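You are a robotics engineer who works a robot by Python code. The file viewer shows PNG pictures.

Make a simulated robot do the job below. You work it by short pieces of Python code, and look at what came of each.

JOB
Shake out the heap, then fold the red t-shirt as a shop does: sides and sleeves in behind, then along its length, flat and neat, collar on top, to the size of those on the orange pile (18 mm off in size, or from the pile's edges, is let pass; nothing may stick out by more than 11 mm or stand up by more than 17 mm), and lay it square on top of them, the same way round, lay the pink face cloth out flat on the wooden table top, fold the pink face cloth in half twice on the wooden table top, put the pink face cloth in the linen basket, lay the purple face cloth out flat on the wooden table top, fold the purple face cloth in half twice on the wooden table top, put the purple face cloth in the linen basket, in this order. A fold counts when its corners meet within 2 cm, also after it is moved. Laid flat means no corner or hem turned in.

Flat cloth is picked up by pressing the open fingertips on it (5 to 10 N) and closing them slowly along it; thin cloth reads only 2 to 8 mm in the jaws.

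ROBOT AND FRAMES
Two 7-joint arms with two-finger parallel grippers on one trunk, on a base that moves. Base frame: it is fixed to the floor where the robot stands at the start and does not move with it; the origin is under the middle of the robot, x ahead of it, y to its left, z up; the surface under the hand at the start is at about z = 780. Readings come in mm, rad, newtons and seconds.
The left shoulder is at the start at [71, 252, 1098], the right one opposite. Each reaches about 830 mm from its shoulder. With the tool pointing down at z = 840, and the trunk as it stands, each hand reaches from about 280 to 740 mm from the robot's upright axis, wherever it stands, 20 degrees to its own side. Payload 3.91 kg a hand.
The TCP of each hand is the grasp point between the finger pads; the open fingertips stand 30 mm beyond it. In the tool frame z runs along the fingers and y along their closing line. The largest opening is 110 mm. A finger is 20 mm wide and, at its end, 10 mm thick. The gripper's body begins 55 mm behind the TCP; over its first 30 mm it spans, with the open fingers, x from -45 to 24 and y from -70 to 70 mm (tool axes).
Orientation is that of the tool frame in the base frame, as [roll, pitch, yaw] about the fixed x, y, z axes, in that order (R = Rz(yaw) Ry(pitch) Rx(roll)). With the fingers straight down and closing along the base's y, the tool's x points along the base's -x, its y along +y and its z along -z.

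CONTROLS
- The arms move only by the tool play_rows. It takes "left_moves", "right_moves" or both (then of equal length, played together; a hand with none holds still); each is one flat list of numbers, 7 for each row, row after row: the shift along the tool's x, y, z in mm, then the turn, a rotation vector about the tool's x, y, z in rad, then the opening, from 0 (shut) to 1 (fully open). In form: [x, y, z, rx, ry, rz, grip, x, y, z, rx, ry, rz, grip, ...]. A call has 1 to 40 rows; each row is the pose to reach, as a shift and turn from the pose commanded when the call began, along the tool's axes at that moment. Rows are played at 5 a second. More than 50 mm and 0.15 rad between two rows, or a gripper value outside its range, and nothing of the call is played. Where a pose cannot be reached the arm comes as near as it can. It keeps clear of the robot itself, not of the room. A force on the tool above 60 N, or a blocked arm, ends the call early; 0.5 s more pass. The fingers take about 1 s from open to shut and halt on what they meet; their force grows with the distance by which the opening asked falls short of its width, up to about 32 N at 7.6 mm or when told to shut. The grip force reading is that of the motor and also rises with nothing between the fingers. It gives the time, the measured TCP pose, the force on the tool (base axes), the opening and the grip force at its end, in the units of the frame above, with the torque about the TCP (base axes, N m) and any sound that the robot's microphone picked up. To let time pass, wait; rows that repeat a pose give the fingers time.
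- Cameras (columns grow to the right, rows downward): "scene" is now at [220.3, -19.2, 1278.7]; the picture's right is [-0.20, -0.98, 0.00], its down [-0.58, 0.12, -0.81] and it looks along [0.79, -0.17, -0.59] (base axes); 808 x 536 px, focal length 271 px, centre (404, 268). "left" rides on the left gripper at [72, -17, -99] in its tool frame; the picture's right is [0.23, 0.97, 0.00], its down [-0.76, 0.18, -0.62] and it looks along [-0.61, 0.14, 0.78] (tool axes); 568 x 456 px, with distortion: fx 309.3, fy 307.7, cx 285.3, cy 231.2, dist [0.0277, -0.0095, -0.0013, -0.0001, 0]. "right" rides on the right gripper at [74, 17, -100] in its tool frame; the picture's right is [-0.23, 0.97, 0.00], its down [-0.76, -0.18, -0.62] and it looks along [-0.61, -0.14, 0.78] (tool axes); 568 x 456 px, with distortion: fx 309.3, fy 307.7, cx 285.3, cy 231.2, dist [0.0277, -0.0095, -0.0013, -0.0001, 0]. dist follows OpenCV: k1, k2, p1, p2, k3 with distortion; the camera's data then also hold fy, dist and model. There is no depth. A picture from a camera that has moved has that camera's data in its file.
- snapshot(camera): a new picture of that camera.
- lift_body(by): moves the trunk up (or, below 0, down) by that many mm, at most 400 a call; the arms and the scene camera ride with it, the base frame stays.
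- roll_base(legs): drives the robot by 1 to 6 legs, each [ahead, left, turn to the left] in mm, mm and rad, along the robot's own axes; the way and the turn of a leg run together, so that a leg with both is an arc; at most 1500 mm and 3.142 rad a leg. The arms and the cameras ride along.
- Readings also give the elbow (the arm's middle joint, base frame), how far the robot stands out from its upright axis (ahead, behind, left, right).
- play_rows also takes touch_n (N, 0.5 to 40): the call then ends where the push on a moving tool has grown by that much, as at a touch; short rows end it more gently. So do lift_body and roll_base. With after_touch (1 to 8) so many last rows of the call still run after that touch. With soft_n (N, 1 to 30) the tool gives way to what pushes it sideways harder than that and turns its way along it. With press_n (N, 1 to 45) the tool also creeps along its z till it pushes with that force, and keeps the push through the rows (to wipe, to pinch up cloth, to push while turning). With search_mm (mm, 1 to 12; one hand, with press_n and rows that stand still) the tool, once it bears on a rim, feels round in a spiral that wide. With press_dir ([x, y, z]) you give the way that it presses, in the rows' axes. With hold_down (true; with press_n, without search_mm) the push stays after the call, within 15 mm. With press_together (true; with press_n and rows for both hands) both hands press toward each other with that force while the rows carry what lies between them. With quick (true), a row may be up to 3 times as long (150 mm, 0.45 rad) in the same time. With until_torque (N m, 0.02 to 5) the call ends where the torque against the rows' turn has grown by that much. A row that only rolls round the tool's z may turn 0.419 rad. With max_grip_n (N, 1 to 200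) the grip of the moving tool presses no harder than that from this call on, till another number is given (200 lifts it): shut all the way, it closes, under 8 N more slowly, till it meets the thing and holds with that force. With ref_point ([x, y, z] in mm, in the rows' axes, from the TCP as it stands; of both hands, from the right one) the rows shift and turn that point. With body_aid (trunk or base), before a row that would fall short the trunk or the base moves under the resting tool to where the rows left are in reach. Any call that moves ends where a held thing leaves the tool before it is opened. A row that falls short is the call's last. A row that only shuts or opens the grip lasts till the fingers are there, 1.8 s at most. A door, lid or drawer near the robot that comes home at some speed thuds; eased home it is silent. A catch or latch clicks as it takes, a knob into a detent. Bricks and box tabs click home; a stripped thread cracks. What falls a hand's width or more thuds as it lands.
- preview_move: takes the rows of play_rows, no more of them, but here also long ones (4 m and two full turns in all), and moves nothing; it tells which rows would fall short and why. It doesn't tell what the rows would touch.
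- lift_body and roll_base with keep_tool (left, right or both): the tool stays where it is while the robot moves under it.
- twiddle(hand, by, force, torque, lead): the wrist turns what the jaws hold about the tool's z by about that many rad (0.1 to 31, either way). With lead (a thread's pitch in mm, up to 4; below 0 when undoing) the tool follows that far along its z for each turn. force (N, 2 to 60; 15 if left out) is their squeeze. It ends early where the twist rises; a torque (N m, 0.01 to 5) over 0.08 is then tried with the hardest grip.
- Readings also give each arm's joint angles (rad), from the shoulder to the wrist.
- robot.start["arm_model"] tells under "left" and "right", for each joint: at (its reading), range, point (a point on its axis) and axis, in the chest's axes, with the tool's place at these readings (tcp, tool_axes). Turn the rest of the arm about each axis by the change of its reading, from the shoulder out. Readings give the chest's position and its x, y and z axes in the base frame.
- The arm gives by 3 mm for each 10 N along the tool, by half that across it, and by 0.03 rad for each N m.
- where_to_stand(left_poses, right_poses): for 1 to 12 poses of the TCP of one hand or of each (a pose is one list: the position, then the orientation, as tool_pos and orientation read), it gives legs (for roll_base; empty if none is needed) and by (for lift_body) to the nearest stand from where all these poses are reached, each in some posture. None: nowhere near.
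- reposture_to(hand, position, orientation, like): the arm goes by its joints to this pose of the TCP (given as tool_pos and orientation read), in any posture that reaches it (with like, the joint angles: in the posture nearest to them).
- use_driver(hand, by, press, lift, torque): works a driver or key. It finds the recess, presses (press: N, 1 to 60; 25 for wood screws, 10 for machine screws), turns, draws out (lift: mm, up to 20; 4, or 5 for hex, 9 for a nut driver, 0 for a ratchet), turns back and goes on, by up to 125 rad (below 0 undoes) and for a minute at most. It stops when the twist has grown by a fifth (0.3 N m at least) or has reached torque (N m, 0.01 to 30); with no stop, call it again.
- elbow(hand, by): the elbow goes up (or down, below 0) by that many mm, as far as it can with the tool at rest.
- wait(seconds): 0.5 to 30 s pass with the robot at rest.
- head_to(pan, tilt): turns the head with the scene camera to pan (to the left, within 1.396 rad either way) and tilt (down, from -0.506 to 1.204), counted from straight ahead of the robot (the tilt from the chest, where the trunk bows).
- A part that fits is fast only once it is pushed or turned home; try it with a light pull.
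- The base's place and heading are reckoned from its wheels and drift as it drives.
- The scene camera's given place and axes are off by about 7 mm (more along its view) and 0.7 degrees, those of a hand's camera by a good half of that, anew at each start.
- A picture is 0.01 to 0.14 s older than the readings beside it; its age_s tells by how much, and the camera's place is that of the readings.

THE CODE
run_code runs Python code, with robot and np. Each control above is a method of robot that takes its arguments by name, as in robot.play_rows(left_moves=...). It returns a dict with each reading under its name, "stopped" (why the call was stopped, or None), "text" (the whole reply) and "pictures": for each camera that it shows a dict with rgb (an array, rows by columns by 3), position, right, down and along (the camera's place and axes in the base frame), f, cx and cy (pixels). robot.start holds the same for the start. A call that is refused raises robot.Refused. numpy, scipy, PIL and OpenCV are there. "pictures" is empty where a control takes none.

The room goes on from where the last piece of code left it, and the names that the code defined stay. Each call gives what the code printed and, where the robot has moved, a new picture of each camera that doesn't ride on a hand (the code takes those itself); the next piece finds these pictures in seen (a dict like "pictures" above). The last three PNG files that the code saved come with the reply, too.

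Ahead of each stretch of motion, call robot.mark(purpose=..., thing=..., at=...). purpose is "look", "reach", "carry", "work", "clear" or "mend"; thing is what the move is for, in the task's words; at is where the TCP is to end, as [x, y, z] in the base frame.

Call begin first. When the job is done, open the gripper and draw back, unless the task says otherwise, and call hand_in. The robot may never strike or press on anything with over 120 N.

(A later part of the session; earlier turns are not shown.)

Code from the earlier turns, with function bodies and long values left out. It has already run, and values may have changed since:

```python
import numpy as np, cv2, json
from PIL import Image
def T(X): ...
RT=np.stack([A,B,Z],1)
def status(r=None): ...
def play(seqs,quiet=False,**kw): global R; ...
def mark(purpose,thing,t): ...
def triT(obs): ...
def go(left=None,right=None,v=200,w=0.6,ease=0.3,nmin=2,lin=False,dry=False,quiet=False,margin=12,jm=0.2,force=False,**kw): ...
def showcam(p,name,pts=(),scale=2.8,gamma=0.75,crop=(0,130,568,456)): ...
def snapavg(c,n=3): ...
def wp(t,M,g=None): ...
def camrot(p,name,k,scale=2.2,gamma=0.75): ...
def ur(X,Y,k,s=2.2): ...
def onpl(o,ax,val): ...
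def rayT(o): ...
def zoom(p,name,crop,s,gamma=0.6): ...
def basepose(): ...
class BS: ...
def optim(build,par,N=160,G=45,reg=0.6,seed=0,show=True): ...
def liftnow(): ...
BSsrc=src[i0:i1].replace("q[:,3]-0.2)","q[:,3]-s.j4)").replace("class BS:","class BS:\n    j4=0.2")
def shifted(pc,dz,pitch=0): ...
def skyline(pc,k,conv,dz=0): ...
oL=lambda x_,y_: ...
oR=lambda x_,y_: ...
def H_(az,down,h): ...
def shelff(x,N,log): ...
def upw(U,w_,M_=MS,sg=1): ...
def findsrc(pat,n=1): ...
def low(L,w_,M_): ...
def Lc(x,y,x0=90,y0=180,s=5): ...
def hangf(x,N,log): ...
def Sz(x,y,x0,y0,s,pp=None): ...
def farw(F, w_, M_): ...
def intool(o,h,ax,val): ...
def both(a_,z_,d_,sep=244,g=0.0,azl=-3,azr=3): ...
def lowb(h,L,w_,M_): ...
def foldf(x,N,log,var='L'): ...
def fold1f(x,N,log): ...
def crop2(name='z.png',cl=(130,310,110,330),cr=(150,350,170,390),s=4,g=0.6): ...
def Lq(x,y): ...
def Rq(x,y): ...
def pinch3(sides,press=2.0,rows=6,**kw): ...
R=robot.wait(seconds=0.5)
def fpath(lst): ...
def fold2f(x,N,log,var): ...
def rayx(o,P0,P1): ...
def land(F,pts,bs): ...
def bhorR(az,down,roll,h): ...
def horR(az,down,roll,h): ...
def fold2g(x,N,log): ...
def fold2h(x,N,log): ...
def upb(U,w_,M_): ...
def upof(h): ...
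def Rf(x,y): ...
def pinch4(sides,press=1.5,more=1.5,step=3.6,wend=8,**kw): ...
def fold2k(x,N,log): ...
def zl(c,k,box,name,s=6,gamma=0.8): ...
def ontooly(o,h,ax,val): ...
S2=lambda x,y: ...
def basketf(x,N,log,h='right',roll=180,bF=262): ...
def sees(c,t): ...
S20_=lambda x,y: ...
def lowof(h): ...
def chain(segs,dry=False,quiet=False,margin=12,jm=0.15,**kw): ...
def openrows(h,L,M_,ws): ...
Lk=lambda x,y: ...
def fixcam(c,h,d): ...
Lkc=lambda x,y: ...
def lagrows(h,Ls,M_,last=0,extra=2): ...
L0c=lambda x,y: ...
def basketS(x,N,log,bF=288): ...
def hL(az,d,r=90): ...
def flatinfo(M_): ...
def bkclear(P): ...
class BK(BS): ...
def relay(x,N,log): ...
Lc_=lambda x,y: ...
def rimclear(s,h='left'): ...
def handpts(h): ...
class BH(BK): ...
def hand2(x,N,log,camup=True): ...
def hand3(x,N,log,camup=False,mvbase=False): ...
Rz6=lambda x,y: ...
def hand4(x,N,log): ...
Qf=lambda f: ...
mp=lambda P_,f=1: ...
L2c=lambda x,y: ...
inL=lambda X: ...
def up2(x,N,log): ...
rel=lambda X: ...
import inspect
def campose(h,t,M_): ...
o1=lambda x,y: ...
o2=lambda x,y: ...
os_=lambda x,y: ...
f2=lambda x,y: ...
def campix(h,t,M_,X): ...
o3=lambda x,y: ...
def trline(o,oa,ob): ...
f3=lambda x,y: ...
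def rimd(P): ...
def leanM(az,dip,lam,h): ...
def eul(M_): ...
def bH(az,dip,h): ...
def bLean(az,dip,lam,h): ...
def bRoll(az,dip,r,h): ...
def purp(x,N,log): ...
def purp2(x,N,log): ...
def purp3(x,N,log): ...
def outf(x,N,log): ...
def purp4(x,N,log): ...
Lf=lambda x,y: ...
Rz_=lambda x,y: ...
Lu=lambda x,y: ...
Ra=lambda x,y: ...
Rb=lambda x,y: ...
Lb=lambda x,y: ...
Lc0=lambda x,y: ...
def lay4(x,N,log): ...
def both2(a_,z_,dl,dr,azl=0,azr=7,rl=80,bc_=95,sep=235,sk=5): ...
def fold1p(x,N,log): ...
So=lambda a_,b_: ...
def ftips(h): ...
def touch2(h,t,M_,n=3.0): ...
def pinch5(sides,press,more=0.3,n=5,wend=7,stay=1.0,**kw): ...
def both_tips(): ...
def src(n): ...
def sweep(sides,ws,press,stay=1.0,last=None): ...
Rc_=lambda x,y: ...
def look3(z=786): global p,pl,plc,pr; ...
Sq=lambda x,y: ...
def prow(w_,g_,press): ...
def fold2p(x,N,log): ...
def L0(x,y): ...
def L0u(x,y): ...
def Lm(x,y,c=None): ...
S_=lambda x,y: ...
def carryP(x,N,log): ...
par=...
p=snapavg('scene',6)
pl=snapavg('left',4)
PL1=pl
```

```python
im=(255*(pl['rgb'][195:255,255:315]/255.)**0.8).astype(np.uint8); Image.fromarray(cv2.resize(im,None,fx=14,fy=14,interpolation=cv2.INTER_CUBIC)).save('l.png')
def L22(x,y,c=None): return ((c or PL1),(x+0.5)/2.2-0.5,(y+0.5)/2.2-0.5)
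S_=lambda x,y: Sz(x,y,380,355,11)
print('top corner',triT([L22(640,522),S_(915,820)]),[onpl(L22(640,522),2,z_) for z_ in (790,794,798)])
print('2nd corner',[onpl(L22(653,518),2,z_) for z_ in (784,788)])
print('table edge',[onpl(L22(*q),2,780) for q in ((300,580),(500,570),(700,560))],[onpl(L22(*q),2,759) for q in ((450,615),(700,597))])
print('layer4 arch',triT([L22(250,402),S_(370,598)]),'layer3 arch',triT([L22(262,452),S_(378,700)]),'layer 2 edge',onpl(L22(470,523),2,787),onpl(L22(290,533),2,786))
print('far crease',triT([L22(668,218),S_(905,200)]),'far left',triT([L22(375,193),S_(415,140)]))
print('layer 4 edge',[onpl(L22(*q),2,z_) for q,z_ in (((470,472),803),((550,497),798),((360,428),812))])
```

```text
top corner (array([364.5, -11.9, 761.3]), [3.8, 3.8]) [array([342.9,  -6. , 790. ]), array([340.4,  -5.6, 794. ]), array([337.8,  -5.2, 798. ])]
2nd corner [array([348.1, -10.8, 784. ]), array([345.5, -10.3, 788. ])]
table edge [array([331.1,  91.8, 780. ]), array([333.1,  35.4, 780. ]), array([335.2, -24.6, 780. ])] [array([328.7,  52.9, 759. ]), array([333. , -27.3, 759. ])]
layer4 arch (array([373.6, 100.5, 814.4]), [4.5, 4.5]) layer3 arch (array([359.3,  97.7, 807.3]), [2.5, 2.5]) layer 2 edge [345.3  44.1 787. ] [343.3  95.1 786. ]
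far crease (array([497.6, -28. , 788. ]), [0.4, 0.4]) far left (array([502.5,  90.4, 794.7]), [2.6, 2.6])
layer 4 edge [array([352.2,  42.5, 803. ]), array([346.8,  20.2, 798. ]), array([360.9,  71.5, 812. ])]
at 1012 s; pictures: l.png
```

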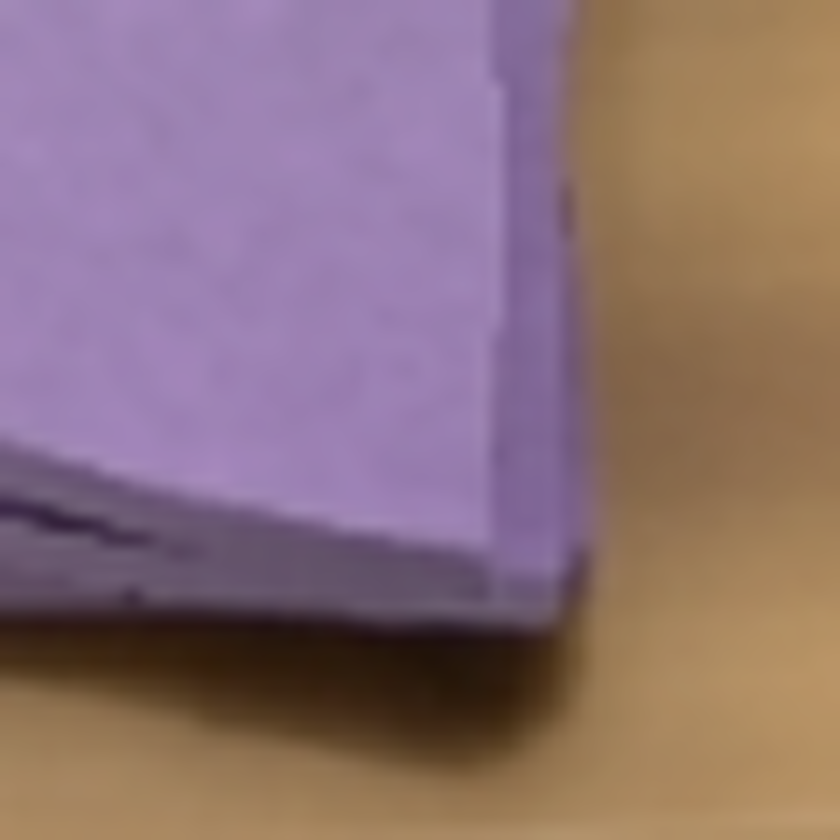

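```python
MG=hL(-3,23,0)
Lw=[wp((325,20,832),hL(-3,21,60),82/110),wp((326,42,800),hL(-3,23,15),90/110),upb((362,48,826),92,MG),upb((387,47,816),92,MG)]
s=go(left=Lw,v=130,w=0.72,dry=True)
for p_,M_,g_ in s['left']: print((p_+30*M_[:,2]-M_[:,1]*g_*55).round(),end=' ')
mark('reach','purple face cloth',(341,49,785))
go(left=Lw,v=130,w=0.72,jm=0.15,margin=-40,quiet=True); status()
p=snapavg('scene',4); pl=snapavg('left',3); plc=fixcam(pl,'left',(4.5,0,2.3)); pr=snapavg('right',2)
camrot(pl,'l.png',1,2.2,0.8)
zoom(p,'z.png',(380,355,480,445),11,0.8)
```

```text
sim left ikerr 0.2 jm 0.34 j2 {'table': (61, 'body')} q [ 0.72 -0.02 -1.21  1.38 -0.79 -1.11 -0.17] elb [ 29. 332. 897.]
15 rows: every row is in reach
[342.  34. 846.] [337.  40. 841.] [331.  45. 834.] [326.  50. 827.] [322.  54. 819.] [319.  56. 811.] [317.  58. 802.] [315.  58. 793.] [313.  58. 783.] [311.  57. 773.] [310.  55. 763.] [312.  54. 753.] [324.  51. 743.] [342.  50. 734.] [351.  49. 731.] left joints allow a turn about the tool's z of: [3.84, -1.222]|stops so far: 6
t 1015.2 stopped None
  left [340.9  50.8 784.5] z [ 0.92 -0.05 -0.39] y [ 0.39 -0.02  0.92] w 91.5 gf 0.0 F [-0.3 -2.1 -0.5] elb [ 25. 332. 896.] q [ 0.71 -0.02 -1.2   1.38 -0.8  -1.1  -0.18]
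  right [ 435.1 -105.2  890.6] z [ 0.37  0.54 -0.75] y [-0.11  0.83  0.54] w 35.5 gf 0.1 F [ 0.9  0.4 -0.3] elb [  89. -342. 1000.] q [ 0.95  0.72 -0.63  1.6   1.23 -1.1   0.48]
at 1015 s; pictures: scene, l.png, z.png
```

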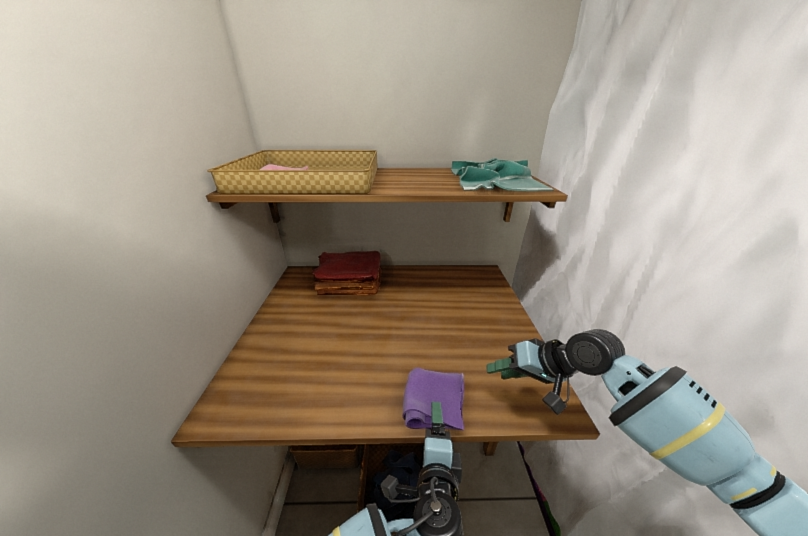

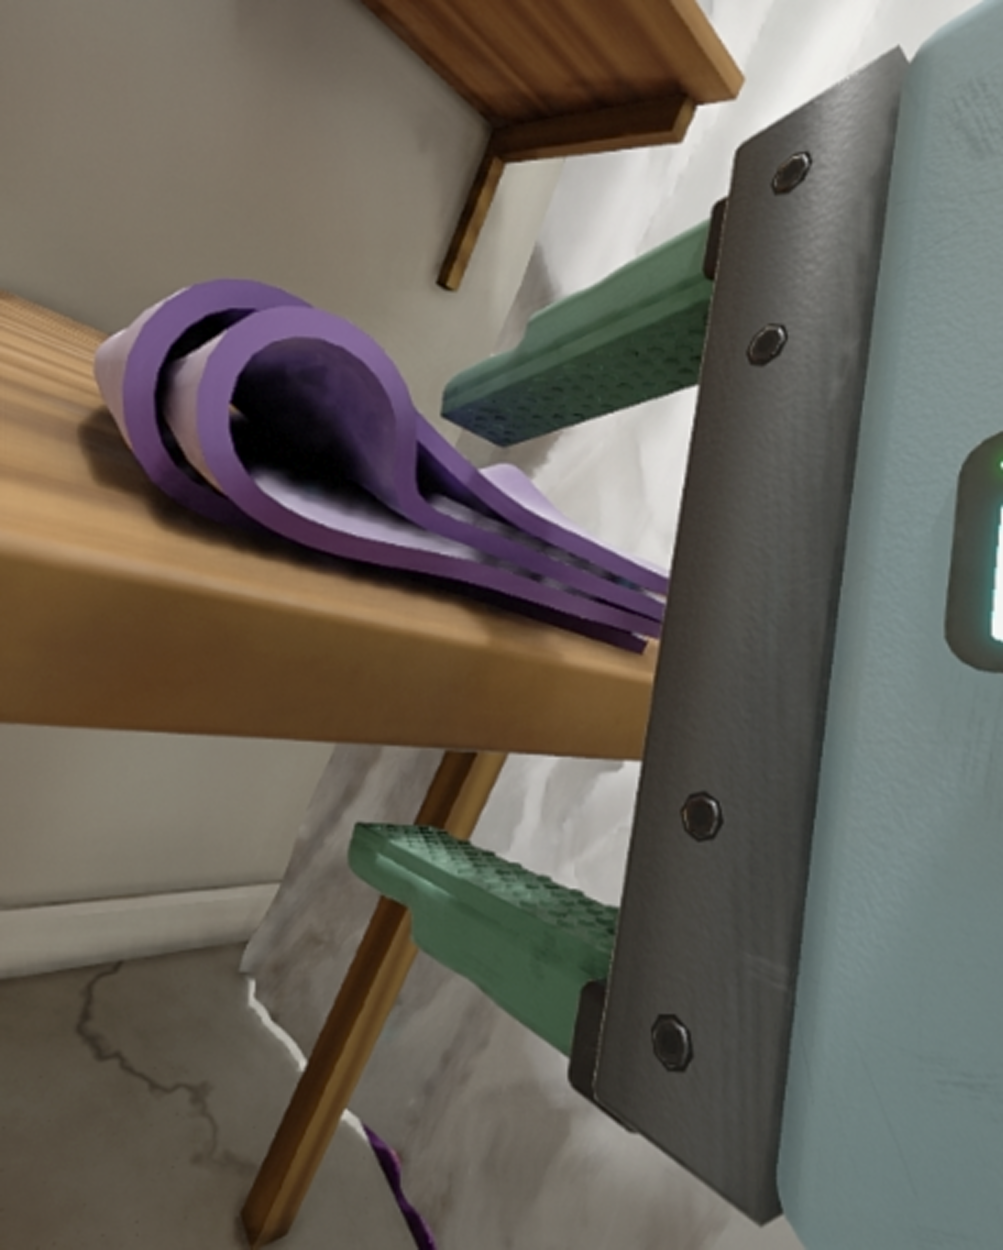

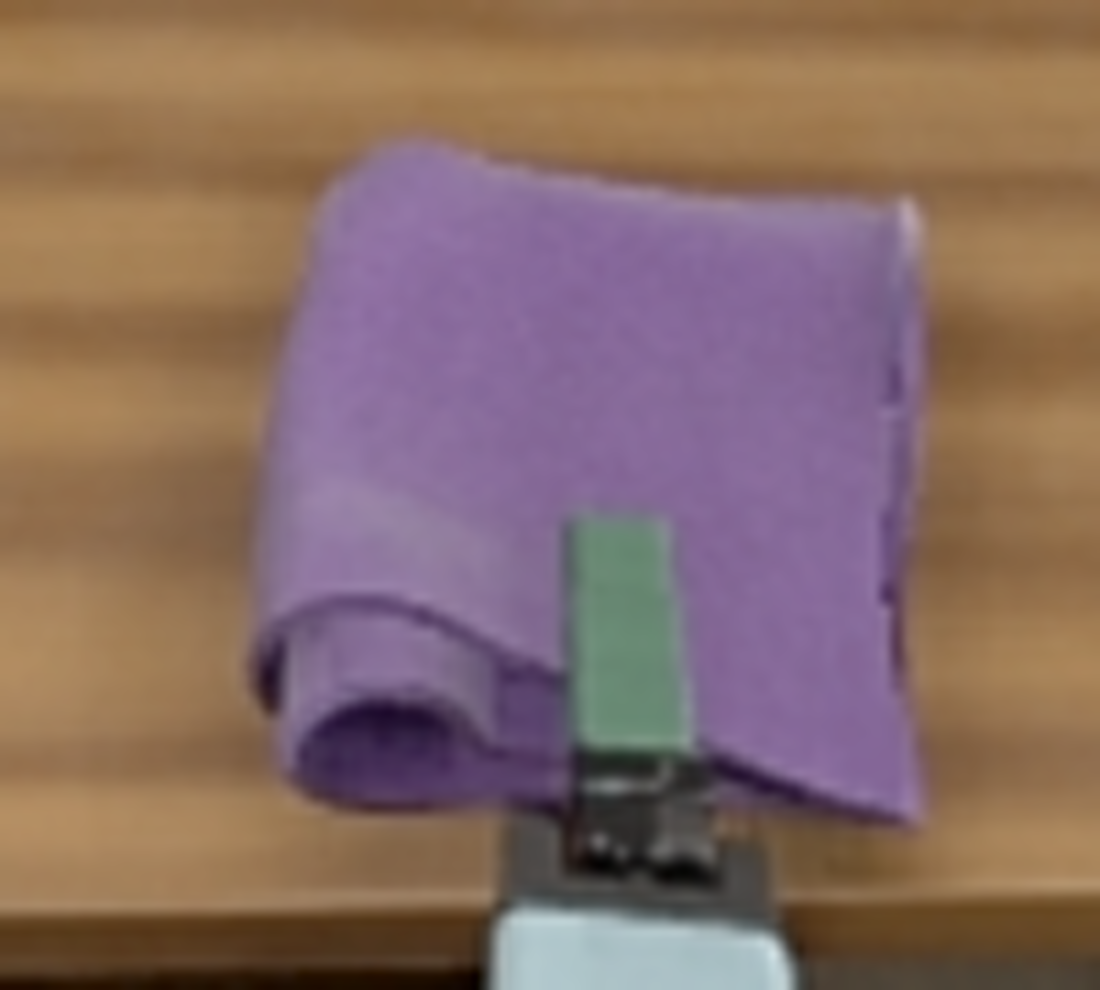

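```python
mark('work','purple face cloth',(293,47,764))
go(left=[upb((386,43,809),92,MG)],v=50,quiet=True,margin=-40,jm=0.15)
go(left=[upb((386,43,786),92,MG)],v=25,ease=0.01,touch_n=2.5,quiet=True,margin=-40,jm=0.15)
U0=upof('left'); print(U0,(RT.T@np.array(R['left_wrist_force'])).round(1),R['stopped'])
pl=snapavg('left',2); camrot(pl,'l0.png',1,2.2,0.8)
if R['stopped'] is not None:
    zc=U0[2]-0.8
    go(left=[upb((385,43,zc),92,MG),upb((338.5,43.5,zc),92,MG)],v=40,lin=True,quiet=True,margin=-40,jm=0.15); status()
p=snapavg('scene',4); pl=snapavg('left',3); plc=fixcam(pl,'left',(4.5,0,2.3))
camrot(pl,'l.png',1,2.2,0.8)
zoom(p,'z.png',(380,375,480,465),11,0.8)
```

```text
left joints allow a turn about the tool's z of: [3.84, -1.222]|stops so far: 6
left joints allow a turn about the tool's z of: [3.84, -1.222]|stops so far: 6|stopped in row 5 (left hand): the force on the tool changed by as much as was asked; the commanded pose now lies on the row's line, as far along as the tool got
[385.81  42.98 795.75] [ 0.1 -1.9  2.3] stopped in row 5 (left hand): the force on the tool changed by as much as was asked; the commanded pose now lies on the row's line, as far along as the tool got
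left joints allow a turn about the tool's z of: [3.84, -1.396]|stops so far: 6
t 1019.7 stopped None
  left [292.1  46.2 764.5] z [ 0.92 -0.05 -0.39] y [ 0.39 -0.02  0.92] w 92.0 gf 1.7 F [ 0.7 -1.8  1.9] elb [ -1. 337. 886.] q [ 0.62  0.   -1.26  1.42 -0.89 -1.15 -0.11]
  right [ 435.1 -105.2  890.7] z [ 0.37  0.54 -0.75] y [-0.11  0.83  0.54] w 35.5 gf 0.0 F [ 0.8  0.3 -0.2] elb [  89. -342. 1001.] q [ 0.95  0.72 -0.63  1.6   1.23 -1.1   0.47]
at 1020 s; pictures: scene, l0.png, l.png, z.png
```

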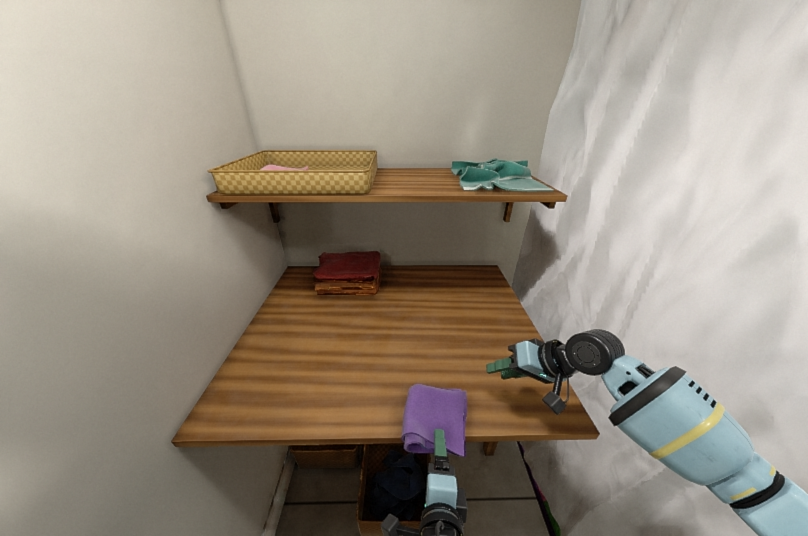

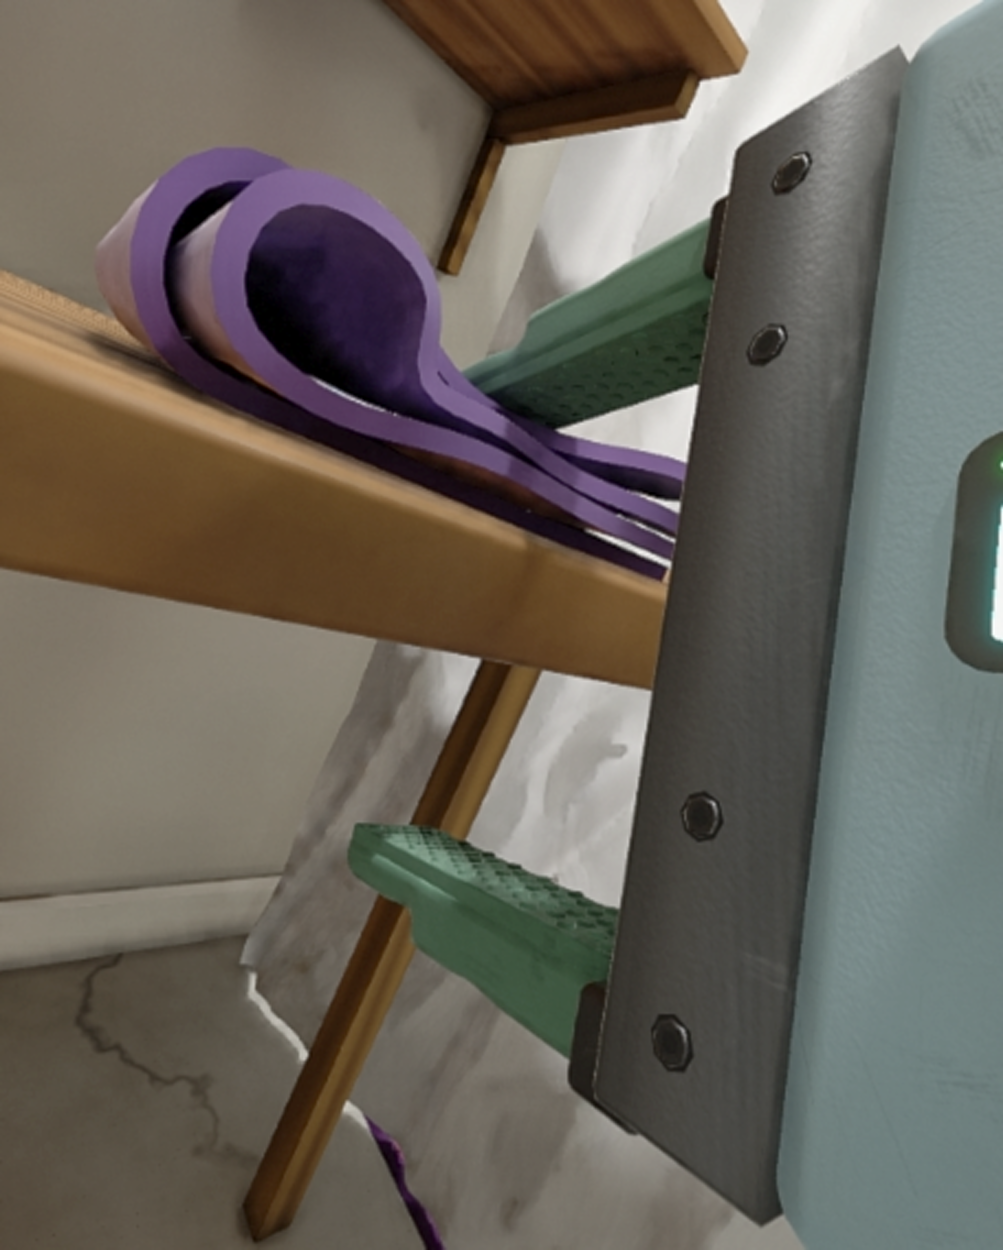

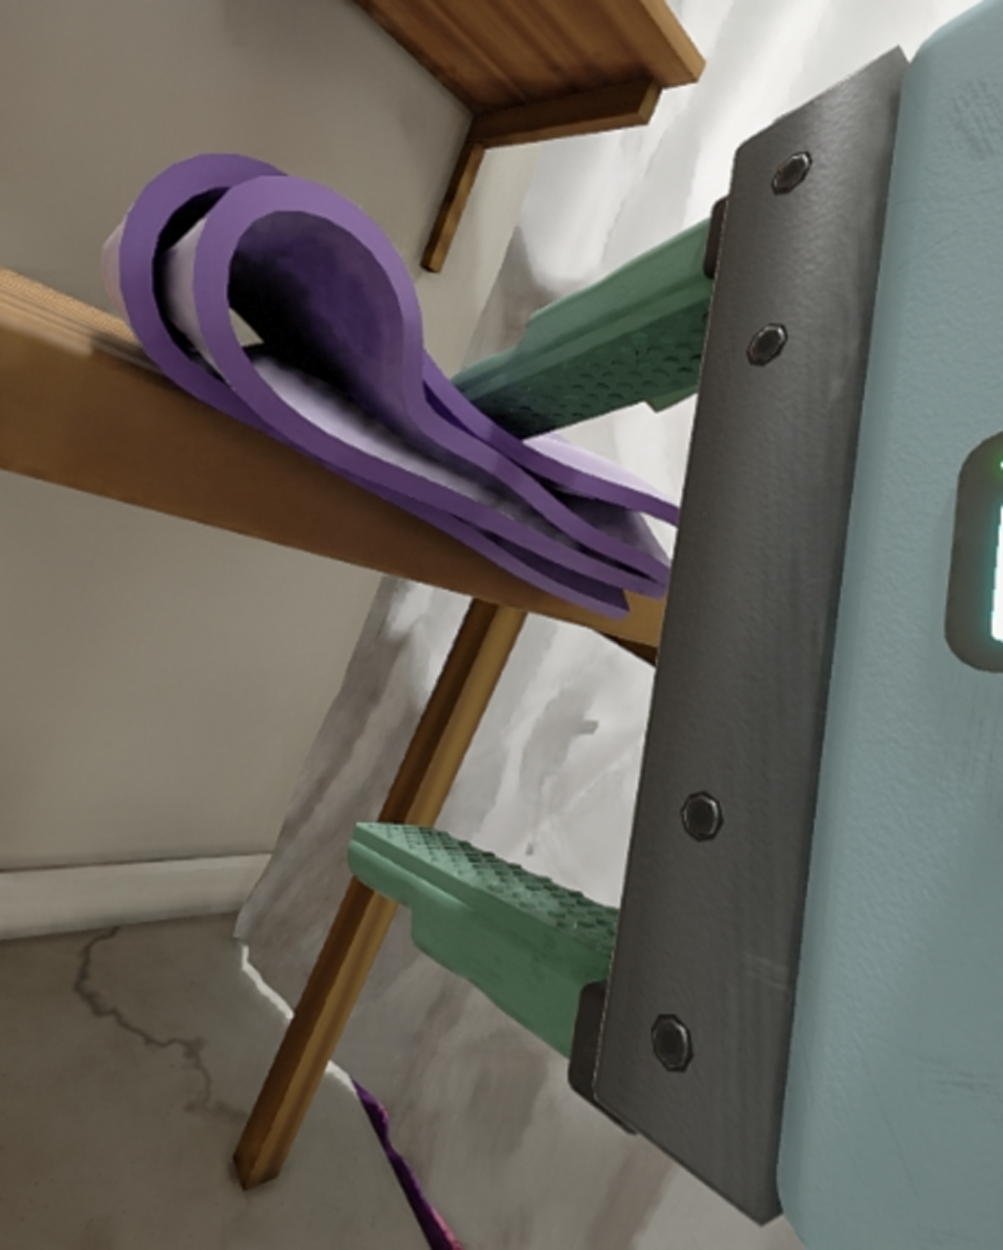

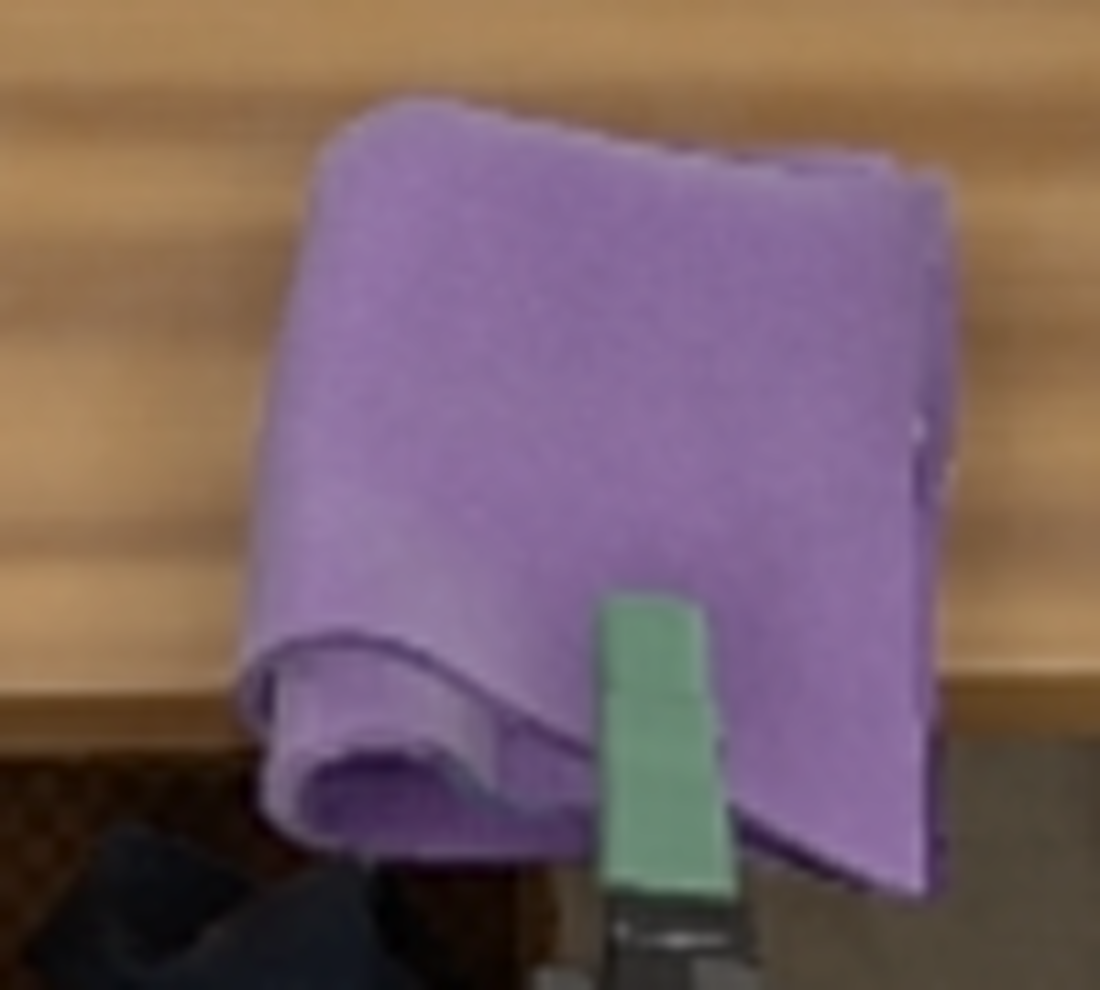

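```python
def Lk(x,y,c=None): return ((c or pl),)+tuple(ur(x,y,1))
S_=lambda x,y: Sz(x,y,380,375,11)
print('cam',T(pl['position']))
for b_ in (0,-4,-8): print(b_,'layer1',onpl(Lk(627,603),1,b_),'layer2 last seen',onpl(Lk(668,590),1,b_))
print('top corner scene',[onpl(S_(920,890),2,z_) for z_ in (790,795,800)],'lower',[onpl(S_(942,880),2,z_) for z_ in (775,780,785)], 'finger tip',onpl(S_(650,595),2,804), upof('left'))
print('far top',onpl(S_(945,180),2,800),'far low',onpl(S_(890,155),2,790))
print('table under',[onpl(Lk(*q),2,759) for q in ((100,495),(400,577),(640,643))])
pr=snapavg('right',3); showcam(pr,'r.png',crop=(0,0,568,456),scale=2)
Lz=zl(pl,1,(440,400,700,660),'l.png',8)
```

```text
cam [190.63 130.09 787.39]
0 layer1 [302.9   0.  773.2] layer2 last seen [293.1   0.  780.6]
-4 layer1 [306.3  -4.  772.8] layer2 last seen [296.3  -4.  780.4]
-8 layer1 [309.8  -8.  772.3] layer2 last seen [299.4  -8.  780.2]
top corner scene [array([300.6,  -2.6, 790. ]), array([298.4,  -1.6, 795. ]), array([296.1,  -0.7, 800. ])] lower [array([309.2,  -9.7, 775. ]), array([307. ,  -8.8, 780. ]), array([304.7,  -7.8, 785. ])] finger tip [343.6  44.3 804. ] [337.54  43.81 795.27]
far top [437.  -27.1 800. ] far low [449.6 -18.  790. ]
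table under [array([317.6, 111.7, 759. ]), array([322.3,  51.6, 759. ]), array([329.2, -44.9, 759. ])]
at 1020 s; pictures: r.png, l.png
```

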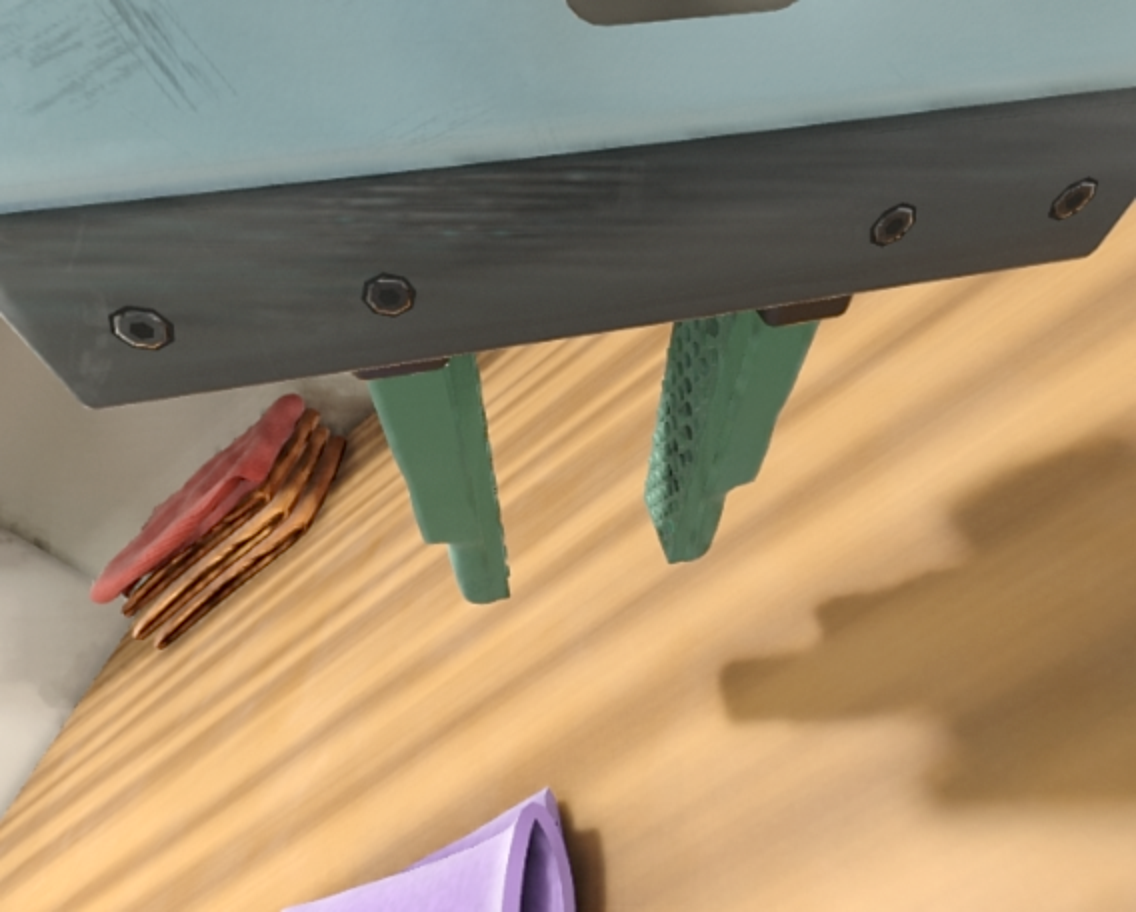

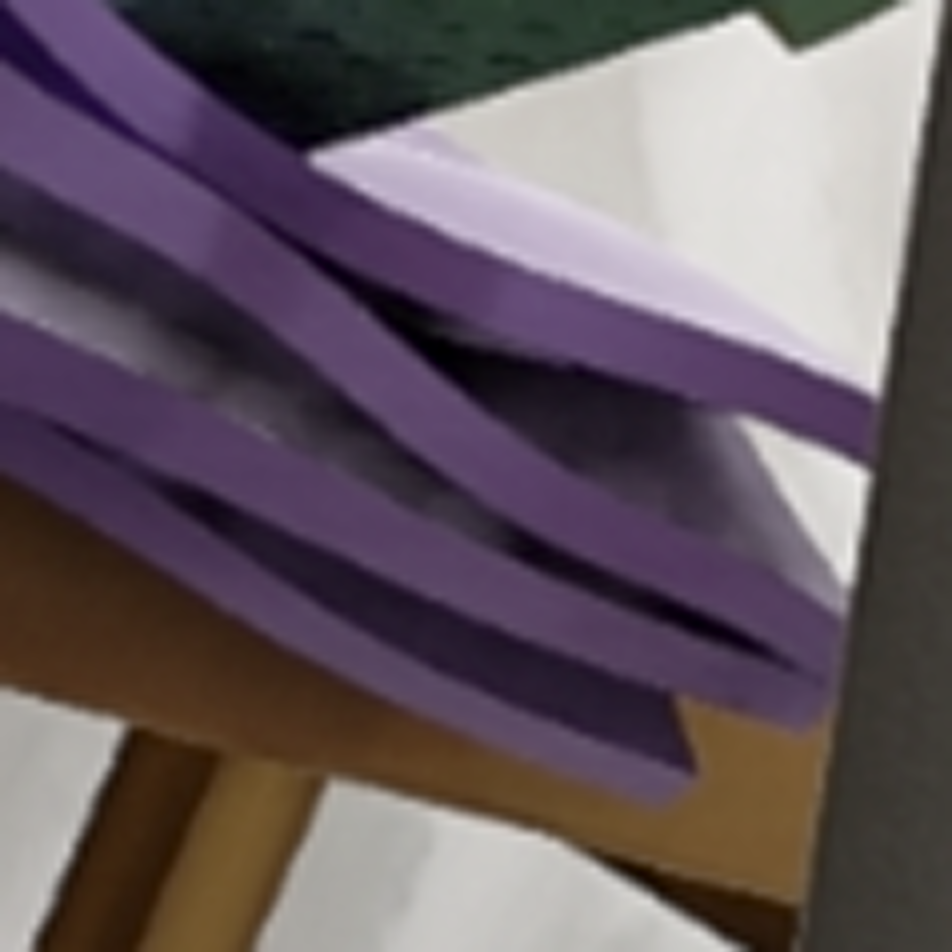

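```python
X0,d=rayT(Lk(645,647)); X0=X0+np.array([48.8,4.6,20.0])
for b_ in (-2,-4.5,-8): print('before layer1',(X0+d*(b_-X0[1])/d[1]).round(1))
X0,d=rayT(Lz(690,780))
for b_ in (-2,-4.5,-8): print('now layer1',(X0+d*(b_-X0[1])/d[1]).round(1), 'layer2',onpl(Lz(815,705),1,b_-3))
print('scene top before',onpl(Sz(915,820,380,355,11),2,796),'now',onpl(S_(920,890),2,797))
print('far: top crease',triT([Rf(533,803),S_(945,180)]),'low crease',triT([Rf(547,790),S_(893,155)]))
print('far by R cam',onpl(Rf(533,803),2,800),onpl(Rf(547,790),2,789))
```

```text
before layer1 [345.7  -2.  785. ]
before layer1 [347.7  -4.5 784.6]
before layer1 [350.4  -8.  784. ]
now layer1 [303.2  -2.  770.9] layer2 [298.6  -5.  779.3]
now layer1 [305.3  -4.5 770.6] layer2 [300.6  -7.5 779.1]
now layer1 [308.3  -8.  770.2] layer2 [303.4 -11.  778.9]
scene top before [349.   -8.1 796. ] now [297.5  -1.3 797. ]
far: top crease (array([433.5, -25.5, 808.1]), [1.7, 1.7]) low crease (array([448.8, -18.4, 791.8]), [0.4, 0.4])
far by R cam [441.6 -18.7 800. ] [451.4 -16.2 789. ]
at 1020 s; pictures: none, as the robot has not moved
```

```python
PLa=pl; PRa=pr; Pa=p
mark('mend','purple face cloth',(300,46,766))
play({'left':[upb((339.5,43.5,zc+1.4),92,MG),upb((342,43.3,zc+1.8),92,MG),upb((344.5,43.1,zc+1.9),92,MG),upb((346,43,zc+1.9),92,MG)]})
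print(upof('left'))
p=snapavg('scene',5); pl=snapavg('left',3); pr=snapavg('right',3)
Lz=zl(pl,1,(440,400,700,660),'l.png',8)
showcam(pr,'r.png',crop=(0,0,568,456),scale=2)
zoom(p,'z.png',(380,375,480,465),11,0.8)
```

```text
left joints allow a turn about the tool's z of: [3.84, -1.222]|stops so far: 6
t 1020.8 stopped None
  left [299.3  46.3 766.4] z [ 0.92 -0.05 -0.39] y [ 0.39 -0.02  0.92] w 91.8 gf 0.6 F [-1.3 -2.   1.4] elb [  2. 335. 887.] q [ 0.64 -0.   -1.25  1.4  -0.88 -1.14 -0.12]
  right [ 434.8 -105.2  891. ] z [ 0.37  0.55 -0.75] y [-0.11  0.83  0.55] w 35.5 gf 0.0 F [ 0.8  0.3 -0.3] elb [  89. -342. 1001.] q [ 0.95  0.72 -0.63  1.6   1.23 -1.1   0.47]
[344.62  43.84 797.17]
at 1021 s; pictures: scene, l.png, r.png, z.png
```

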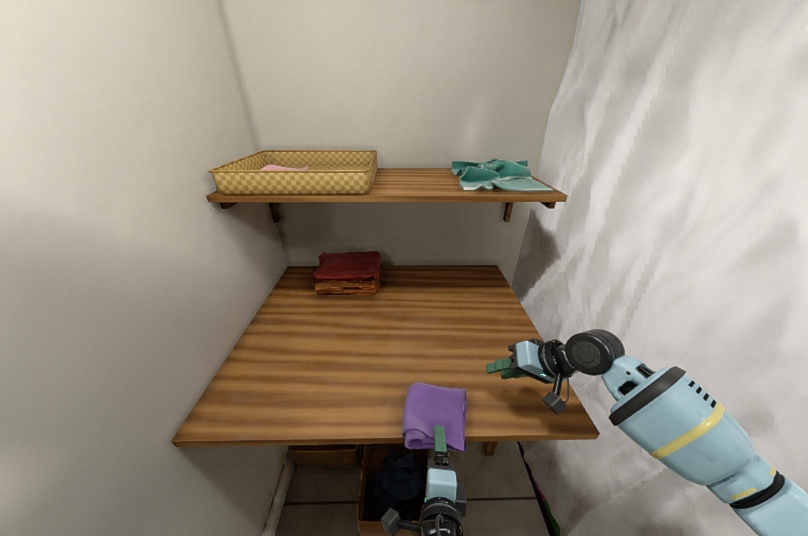

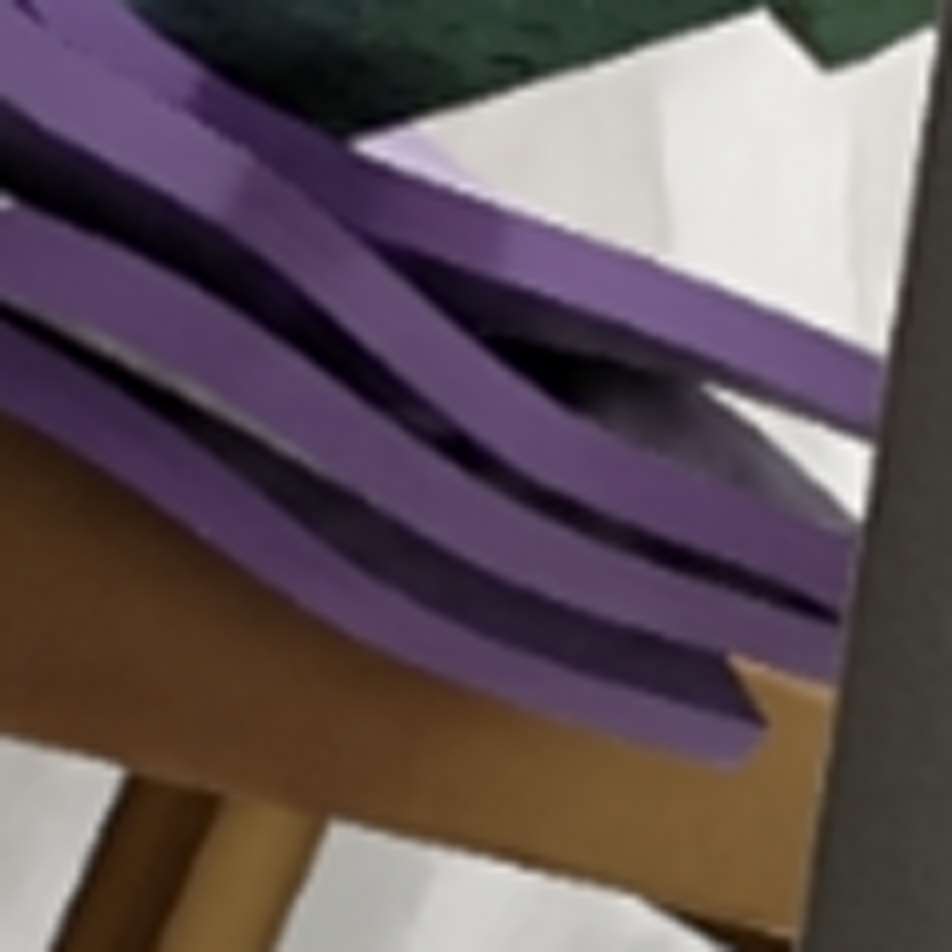

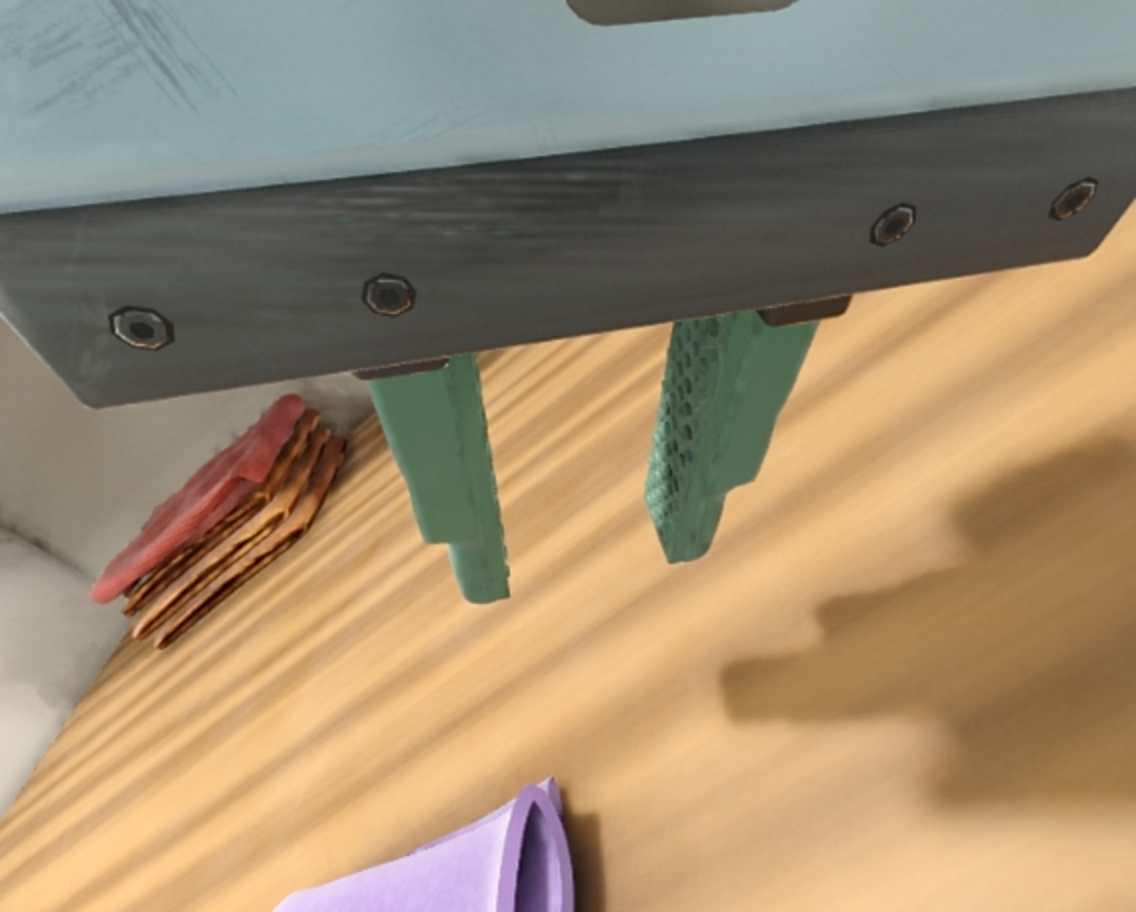

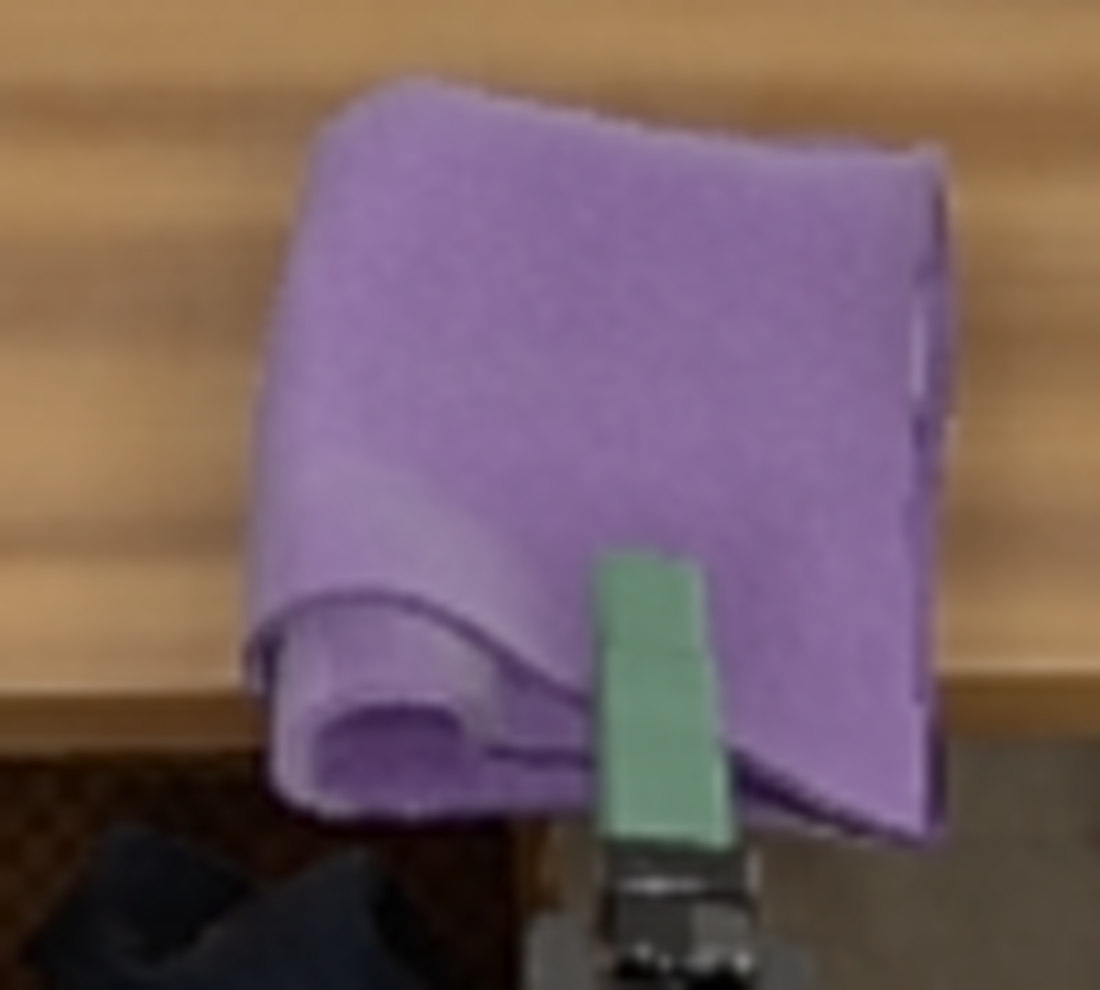

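```python
seq=[((313.5,45,728),82,22),((319,45,742),71,20),((323.5,44.6,754),59,18),((326.5,44.4,765),47,16),((328,44,774),37,14),((328.5,44,780),29,13),((328.5,44,784.5),22,13),((328.5,44,787),15,13)]
gs=[92]+[w_ for _,w_,_ in seq]; rows=[]
for (L_,w_,d_),g_ in zip(seq,gs):
    M_=hL(-3,d_,0); rows.append(lowb('left',L_,w_,M_)[:2]+(g_/110,)); print((np.array(L_)+w_*M_[:,1]).round(),end=' ')
MC=hL(-3,13,0)
rows+=[lowb('left',(328.5,44,788),11,MC)[:2]+(g_,) for g_ in (15/110,0,0,0)]
chain([dict(left=rows,rows=True)],dry=True)
mark('reach','purple face cloth',(300,45,800))
chain([dict(left=rows,rows=True)],margin=-40,quiet=True); status()
p=snapavg('scene',5); pl=snapavg('left',3)
camrot(pl,'l.png',1,2.2,0.8)
zoom(p,'z.png',(380,375,480,465),11,0.8)
```

```text
[344.  43. 804.] [343.  44. 809.] [342.  44. 810.] [339.  44. 810.] [337.  44. 810.] [335.  44. 808.] [333.  44. 806.] [332.  44. 802.]   sim left ikerr 0.2 jm 0.4 j2 {} q [ 0.65  0.01 -1.29  1.44 -1.04 -1.17 -0.04] elb [  5. 339. 888.]
12 rows every row is in reach
left joints allow a turn about the tool's z of: [3.84, -2.094]|stops so far: 6
t 1023.6 stopped None
  left [300.5  46.4 800. ] z [ 0.97 -0.05 -0.23] y [ 0.23 -0.01  0.97] w 9.2 gf 32.1 F [ 0.1 -2.6 -0.3] elb [  3. 339. 887.] q [ 0.64  0.01 -1.28  1.44 -1.04 -1.17 -0.04]
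  right [ 435.  -105.1  890.7] z [ 0.37  0.54 -0.75] y [-0.11  0.83  0.54] w 35.5 gf 0.1 F [ 0.8  0.3 -0.2] elb [  89. -342. 1001.] q [ 0.95  0.72 -0.63  1.6   1.23 -1.1   0.47]
at 1024 s; pictures: scene, l.png, z.png
```

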